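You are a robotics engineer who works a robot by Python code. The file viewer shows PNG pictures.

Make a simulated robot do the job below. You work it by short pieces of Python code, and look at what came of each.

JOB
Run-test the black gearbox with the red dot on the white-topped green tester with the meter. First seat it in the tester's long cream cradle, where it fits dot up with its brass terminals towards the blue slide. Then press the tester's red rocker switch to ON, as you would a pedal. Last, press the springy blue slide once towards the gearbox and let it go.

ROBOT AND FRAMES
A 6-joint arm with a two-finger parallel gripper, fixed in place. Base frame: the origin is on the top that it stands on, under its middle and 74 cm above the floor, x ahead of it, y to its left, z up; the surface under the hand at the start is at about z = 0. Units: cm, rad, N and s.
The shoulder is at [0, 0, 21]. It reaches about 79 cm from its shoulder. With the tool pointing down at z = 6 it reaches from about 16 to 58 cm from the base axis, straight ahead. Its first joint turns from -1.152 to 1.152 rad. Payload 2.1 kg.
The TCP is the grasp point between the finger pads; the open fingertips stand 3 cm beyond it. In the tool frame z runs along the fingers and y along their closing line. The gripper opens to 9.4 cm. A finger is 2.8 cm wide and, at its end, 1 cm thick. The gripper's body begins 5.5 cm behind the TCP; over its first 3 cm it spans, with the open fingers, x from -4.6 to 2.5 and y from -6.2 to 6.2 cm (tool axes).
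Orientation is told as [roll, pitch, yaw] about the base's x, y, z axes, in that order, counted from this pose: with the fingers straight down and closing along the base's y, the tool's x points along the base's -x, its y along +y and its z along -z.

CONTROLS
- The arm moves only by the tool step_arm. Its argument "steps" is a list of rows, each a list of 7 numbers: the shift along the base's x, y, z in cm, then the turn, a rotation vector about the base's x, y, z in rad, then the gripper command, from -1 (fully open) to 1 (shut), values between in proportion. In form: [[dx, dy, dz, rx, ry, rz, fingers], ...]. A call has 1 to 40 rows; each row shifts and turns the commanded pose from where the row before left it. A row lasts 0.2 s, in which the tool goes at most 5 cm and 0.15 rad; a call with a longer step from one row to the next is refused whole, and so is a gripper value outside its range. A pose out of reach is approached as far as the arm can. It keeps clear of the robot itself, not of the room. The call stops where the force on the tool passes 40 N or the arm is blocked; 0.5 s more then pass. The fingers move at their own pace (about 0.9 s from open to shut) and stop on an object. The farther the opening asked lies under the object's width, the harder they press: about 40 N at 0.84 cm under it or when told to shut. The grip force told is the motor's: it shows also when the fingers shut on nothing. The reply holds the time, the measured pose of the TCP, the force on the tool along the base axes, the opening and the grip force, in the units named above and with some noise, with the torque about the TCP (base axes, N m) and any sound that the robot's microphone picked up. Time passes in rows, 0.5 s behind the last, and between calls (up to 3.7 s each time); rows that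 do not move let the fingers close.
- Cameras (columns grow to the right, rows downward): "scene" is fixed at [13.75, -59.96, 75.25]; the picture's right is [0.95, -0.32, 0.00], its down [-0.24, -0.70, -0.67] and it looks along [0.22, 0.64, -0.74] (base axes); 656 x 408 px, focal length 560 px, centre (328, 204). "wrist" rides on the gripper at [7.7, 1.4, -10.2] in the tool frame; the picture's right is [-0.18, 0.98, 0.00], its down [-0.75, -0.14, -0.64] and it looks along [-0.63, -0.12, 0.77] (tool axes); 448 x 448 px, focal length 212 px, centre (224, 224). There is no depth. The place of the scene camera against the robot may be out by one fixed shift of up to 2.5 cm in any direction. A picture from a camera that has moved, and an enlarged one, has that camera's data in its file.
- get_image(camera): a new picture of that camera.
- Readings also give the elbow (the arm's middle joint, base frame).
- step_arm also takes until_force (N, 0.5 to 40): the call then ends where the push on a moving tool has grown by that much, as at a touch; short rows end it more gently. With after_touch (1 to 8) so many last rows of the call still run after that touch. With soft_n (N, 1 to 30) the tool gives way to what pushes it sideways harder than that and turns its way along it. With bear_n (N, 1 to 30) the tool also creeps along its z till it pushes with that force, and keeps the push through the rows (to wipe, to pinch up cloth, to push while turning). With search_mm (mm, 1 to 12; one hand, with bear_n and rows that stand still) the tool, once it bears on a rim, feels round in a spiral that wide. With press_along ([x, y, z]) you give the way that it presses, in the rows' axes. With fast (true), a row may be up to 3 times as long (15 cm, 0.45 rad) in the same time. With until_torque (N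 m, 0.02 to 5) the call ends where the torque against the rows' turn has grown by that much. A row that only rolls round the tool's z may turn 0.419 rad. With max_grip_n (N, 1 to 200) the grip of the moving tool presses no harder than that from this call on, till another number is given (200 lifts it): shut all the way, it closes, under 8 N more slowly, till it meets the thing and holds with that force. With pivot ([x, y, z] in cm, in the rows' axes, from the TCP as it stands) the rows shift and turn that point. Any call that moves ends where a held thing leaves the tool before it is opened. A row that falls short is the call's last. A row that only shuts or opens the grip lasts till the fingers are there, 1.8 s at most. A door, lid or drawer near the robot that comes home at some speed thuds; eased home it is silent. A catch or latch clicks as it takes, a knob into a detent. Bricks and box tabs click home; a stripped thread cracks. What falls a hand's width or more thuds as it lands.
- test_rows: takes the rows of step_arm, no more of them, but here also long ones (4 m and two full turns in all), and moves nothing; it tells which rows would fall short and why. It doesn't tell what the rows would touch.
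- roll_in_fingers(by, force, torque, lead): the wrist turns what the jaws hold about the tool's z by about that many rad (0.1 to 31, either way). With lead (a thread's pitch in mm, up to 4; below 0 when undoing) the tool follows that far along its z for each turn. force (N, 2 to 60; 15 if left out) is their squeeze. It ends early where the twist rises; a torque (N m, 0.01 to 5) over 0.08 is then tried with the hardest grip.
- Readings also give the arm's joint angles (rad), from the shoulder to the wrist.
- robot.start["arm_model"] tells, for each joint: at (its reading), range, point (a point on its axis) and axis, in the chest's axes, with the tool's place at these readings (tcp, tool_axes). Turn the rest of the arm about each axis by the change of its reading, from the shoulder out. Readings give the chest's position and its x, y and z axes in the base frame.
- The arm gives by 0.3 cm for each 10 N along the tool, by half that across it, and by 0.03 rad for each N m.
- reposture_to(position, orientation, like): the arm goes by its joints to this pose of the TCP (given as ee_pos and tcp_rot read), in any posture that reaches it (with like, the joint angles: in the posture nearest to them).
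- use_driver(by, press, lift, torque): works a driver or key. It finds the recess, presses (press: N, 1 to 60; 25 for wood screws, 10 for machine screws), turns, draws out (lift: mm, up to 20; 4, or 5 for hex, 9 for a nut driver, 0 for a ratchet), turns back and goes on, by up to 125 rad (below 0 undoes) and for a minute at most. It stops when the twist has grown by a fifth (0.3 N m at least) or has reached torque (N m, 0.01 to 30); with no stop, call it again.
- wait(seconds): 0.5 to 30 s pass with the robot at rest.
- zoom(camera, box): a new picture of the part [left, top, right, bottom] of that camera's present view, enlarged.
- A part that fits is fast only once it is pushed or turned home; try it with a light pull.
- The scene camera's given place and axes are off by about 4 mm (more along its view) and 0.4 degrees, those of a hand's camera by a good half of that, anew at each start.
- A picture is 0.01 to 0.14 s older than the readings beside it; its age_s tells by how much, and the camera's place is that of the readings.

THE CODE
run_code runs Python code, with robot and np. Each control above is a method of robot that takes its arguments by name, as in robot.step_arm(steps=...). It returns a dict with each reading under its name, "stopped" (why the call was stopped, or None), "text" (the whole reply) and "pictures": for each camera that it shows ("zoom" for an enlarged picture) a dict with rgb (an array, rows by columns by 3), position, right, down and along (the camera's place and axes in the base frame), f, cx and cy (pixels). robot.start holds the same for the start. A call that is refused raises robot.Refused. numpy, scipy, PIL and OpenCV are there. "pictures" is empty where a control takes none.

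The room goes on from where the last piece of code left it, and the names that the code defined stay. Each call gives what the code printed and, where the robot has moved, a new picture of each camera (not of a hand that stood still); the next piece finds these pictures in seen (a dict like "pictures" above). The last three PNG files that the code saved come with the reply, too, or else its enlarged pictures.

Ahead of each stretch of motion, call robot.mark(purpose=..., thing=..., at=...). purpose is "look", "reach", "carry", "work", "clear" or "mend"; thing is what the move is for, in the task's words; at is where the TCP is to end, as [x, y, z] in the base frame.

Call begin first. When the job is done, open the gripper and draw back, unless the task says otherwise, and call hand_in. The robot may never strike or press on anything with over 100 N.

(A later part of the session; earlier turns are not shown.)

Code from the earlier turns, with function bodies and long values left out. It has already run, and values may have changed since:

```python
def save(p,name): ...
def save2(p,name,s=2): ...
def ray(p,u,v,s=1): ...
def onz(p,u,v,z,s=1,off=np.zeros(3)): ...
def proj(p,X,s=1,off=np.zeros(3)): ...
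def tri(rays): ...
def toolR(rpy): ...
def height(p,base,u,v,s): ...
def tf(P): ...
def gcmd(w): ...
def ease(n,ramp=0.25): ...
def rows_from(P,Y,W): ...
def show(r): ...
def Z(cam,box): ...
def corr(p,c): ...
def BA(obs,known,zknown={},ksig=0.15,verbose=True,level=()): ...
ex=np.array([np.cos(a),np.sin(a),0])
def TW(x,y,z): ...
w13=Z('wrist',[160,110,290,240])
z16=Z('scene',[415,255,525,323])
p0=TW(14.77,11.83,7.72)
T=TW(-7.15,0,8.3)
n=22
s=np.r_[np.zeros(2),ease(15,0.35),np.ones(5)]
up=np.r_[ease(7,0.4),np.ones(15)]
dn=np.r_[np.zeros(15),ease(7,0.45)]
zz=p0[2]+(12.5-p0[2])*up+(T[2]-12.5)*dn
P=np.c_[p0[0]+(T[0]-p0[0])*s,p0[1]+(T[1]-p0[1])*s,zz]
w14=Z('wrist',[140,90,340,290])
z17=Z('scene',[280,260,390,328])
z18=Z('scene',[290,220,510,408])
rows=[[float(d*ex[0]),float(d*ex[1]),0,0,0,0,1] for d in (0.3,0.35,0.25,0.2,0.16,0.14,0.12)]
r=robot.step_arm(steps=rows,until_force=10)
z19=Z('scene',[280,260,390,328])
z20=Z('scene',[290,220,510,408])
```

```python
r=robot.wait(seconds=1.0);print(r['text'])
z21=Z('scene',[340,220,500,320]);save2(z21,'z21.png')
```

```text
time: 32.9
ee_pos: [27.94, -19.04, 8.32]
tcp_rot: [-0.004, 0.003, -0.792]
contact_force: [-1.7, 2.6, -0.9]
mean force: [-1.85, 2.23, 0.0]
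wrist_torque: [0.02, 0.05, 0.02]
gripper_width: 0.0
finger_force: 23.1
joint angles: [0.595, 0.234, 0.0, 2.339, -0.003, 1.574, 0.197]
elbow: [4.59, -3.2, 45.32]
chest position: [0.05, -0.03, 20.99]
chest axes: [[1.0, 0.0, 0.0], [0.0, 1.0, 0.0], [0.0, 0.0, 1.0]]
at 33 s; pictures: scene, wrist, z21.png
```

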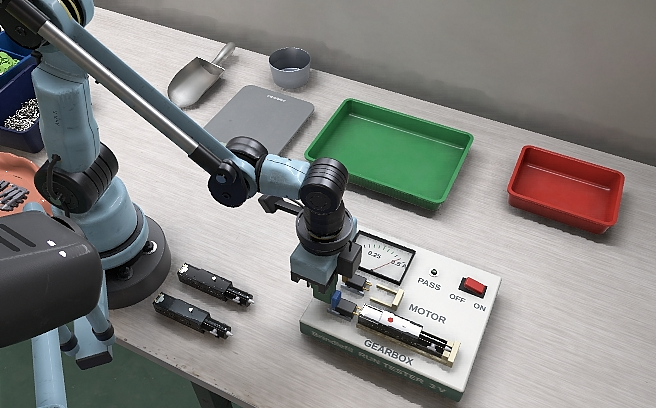

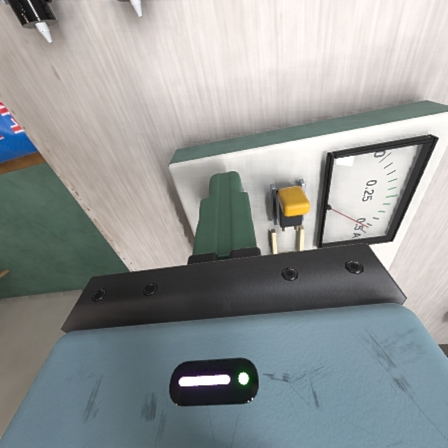

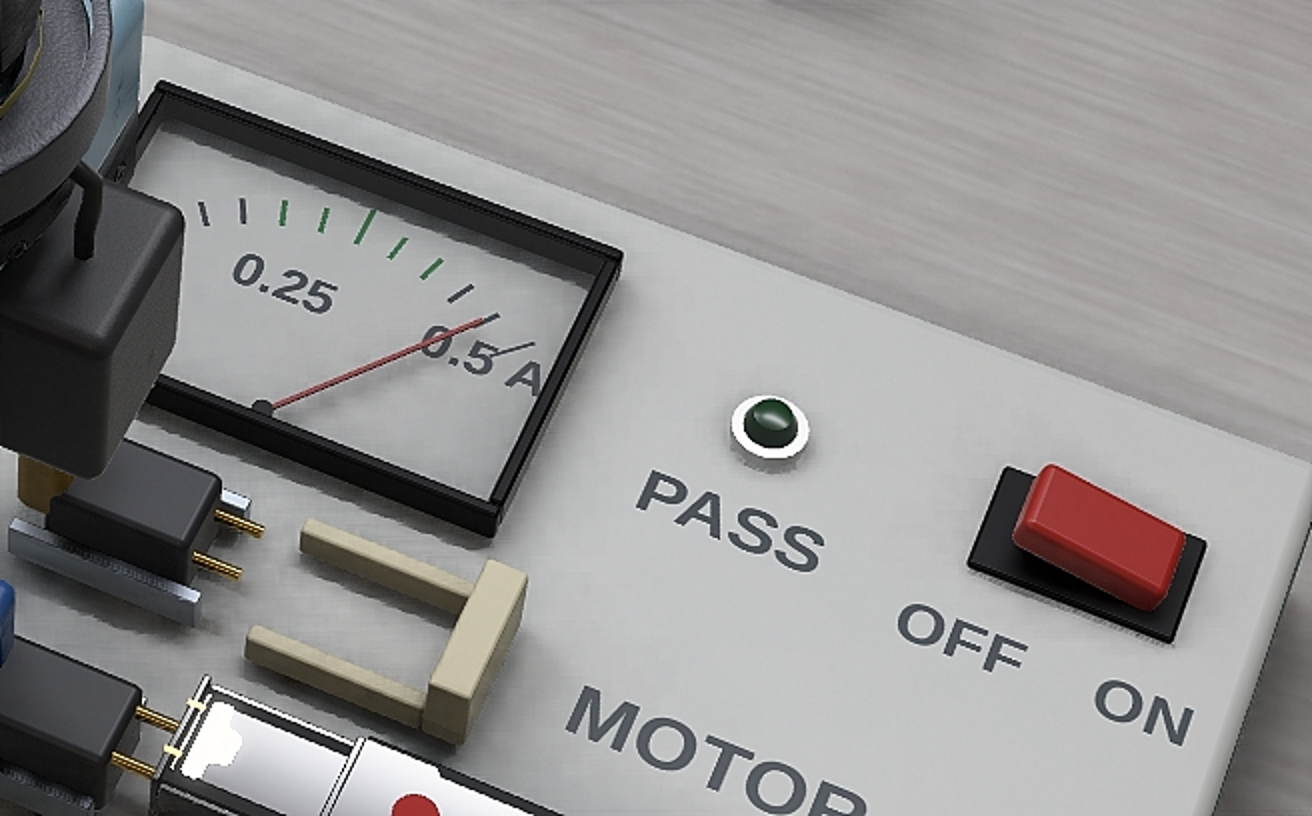

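```python
p0=TW(-5.62,0,8.32);T=TW(-7.6,0,22)
n=13
s=np.r_[ease(5,0.35),np.ones(8)];up=np.r_[np.zeros(3),ease(10,0.4)]
P=np.c_[p0[0]+(T[0]-p0[0])*s,p0[1]+(T[1]-p0[1])*s,p0[2]+(T[2]-p0[2])*up]
W=np.where(np.arange(n+1)>=9,9.4,0)
robot.mark(purpose='clear',thing='springy blue slide',at=T.tolist())
r=robot.step_arm(steps=rows_from(P,np.zeros(n+1),W));print(r['text'])
z22=Z('scene',[290,220,510,408]);z23=Z('scene',[320,280,475,376]);save2(z22,'z22.png');save2(z23,'z23.png')
```

```text
time: 35.8
ee_pos: [26.64, -17.47, 22.01]
tcp_rot: [-0.004, 0.002, -0.792]
contact_force: [0.5, -0.8, 0.1]
wrist_torque: [0.01, 0.02, -0.03]
gripper_width: 9.39
finger_force: 0.0
joint angles: [0.583, -0.112, 0.0, 1.738, -0.003, 1.573, 0.208]
elbow: [-2.42, 1.49, 46.0]
joints allow a turn about the tool's z of: [2.793, -3.142]
chest position: [0.05, -0.03, 20.99]
chest axes: [[1.0, 0.0, 0.0], [0.0, 1.0, 0.0], [0.0, 0.0, 1.0]]
at 36 s; pictures: scene, wrist, z22.png, z23.png
```

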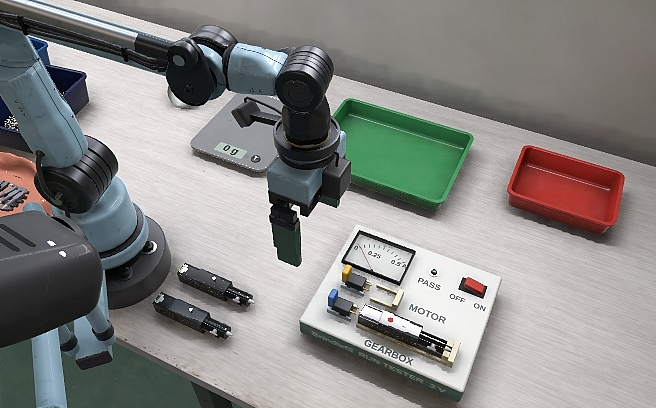

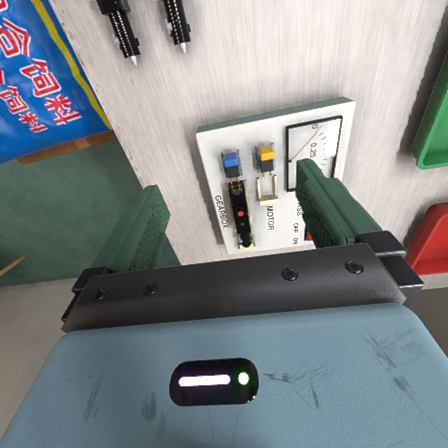

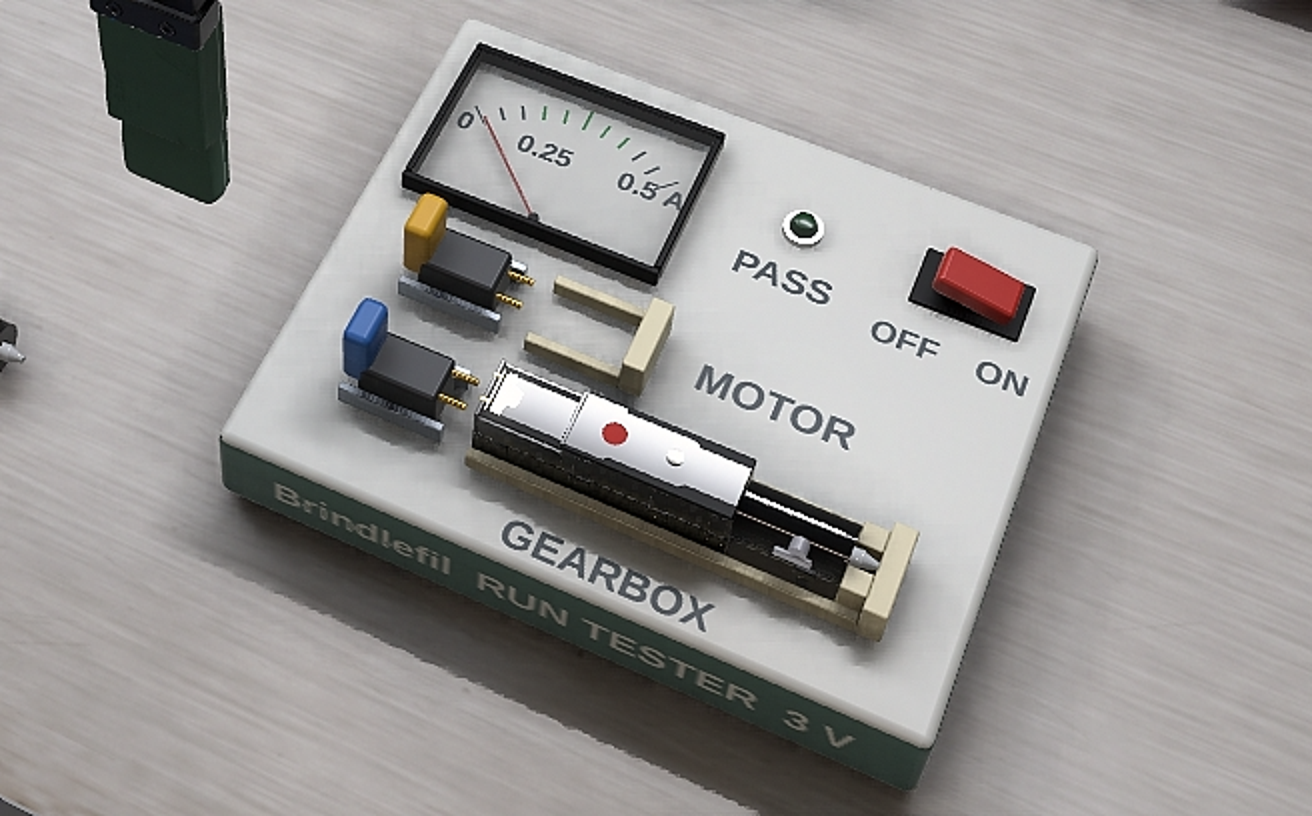

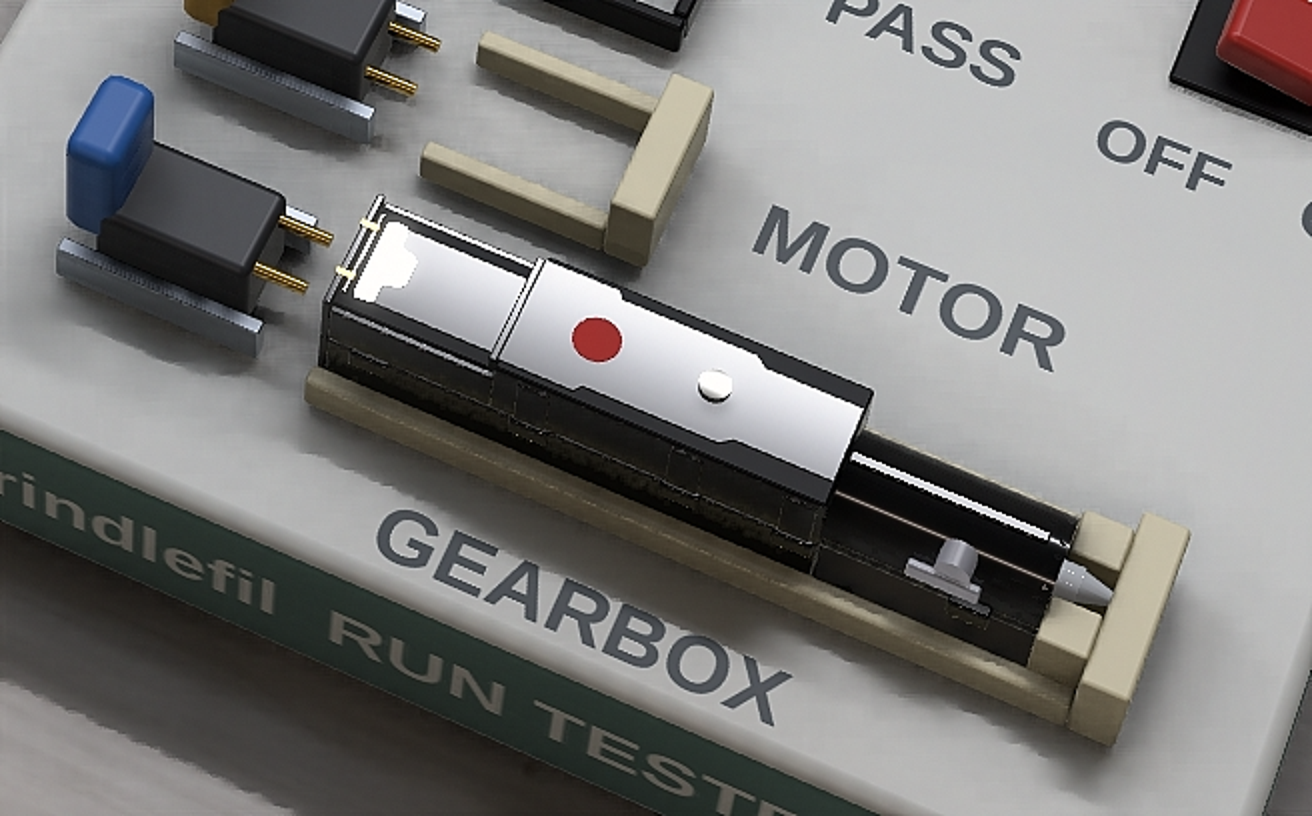

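Request:
hand_in()

```text
Handed in.
```

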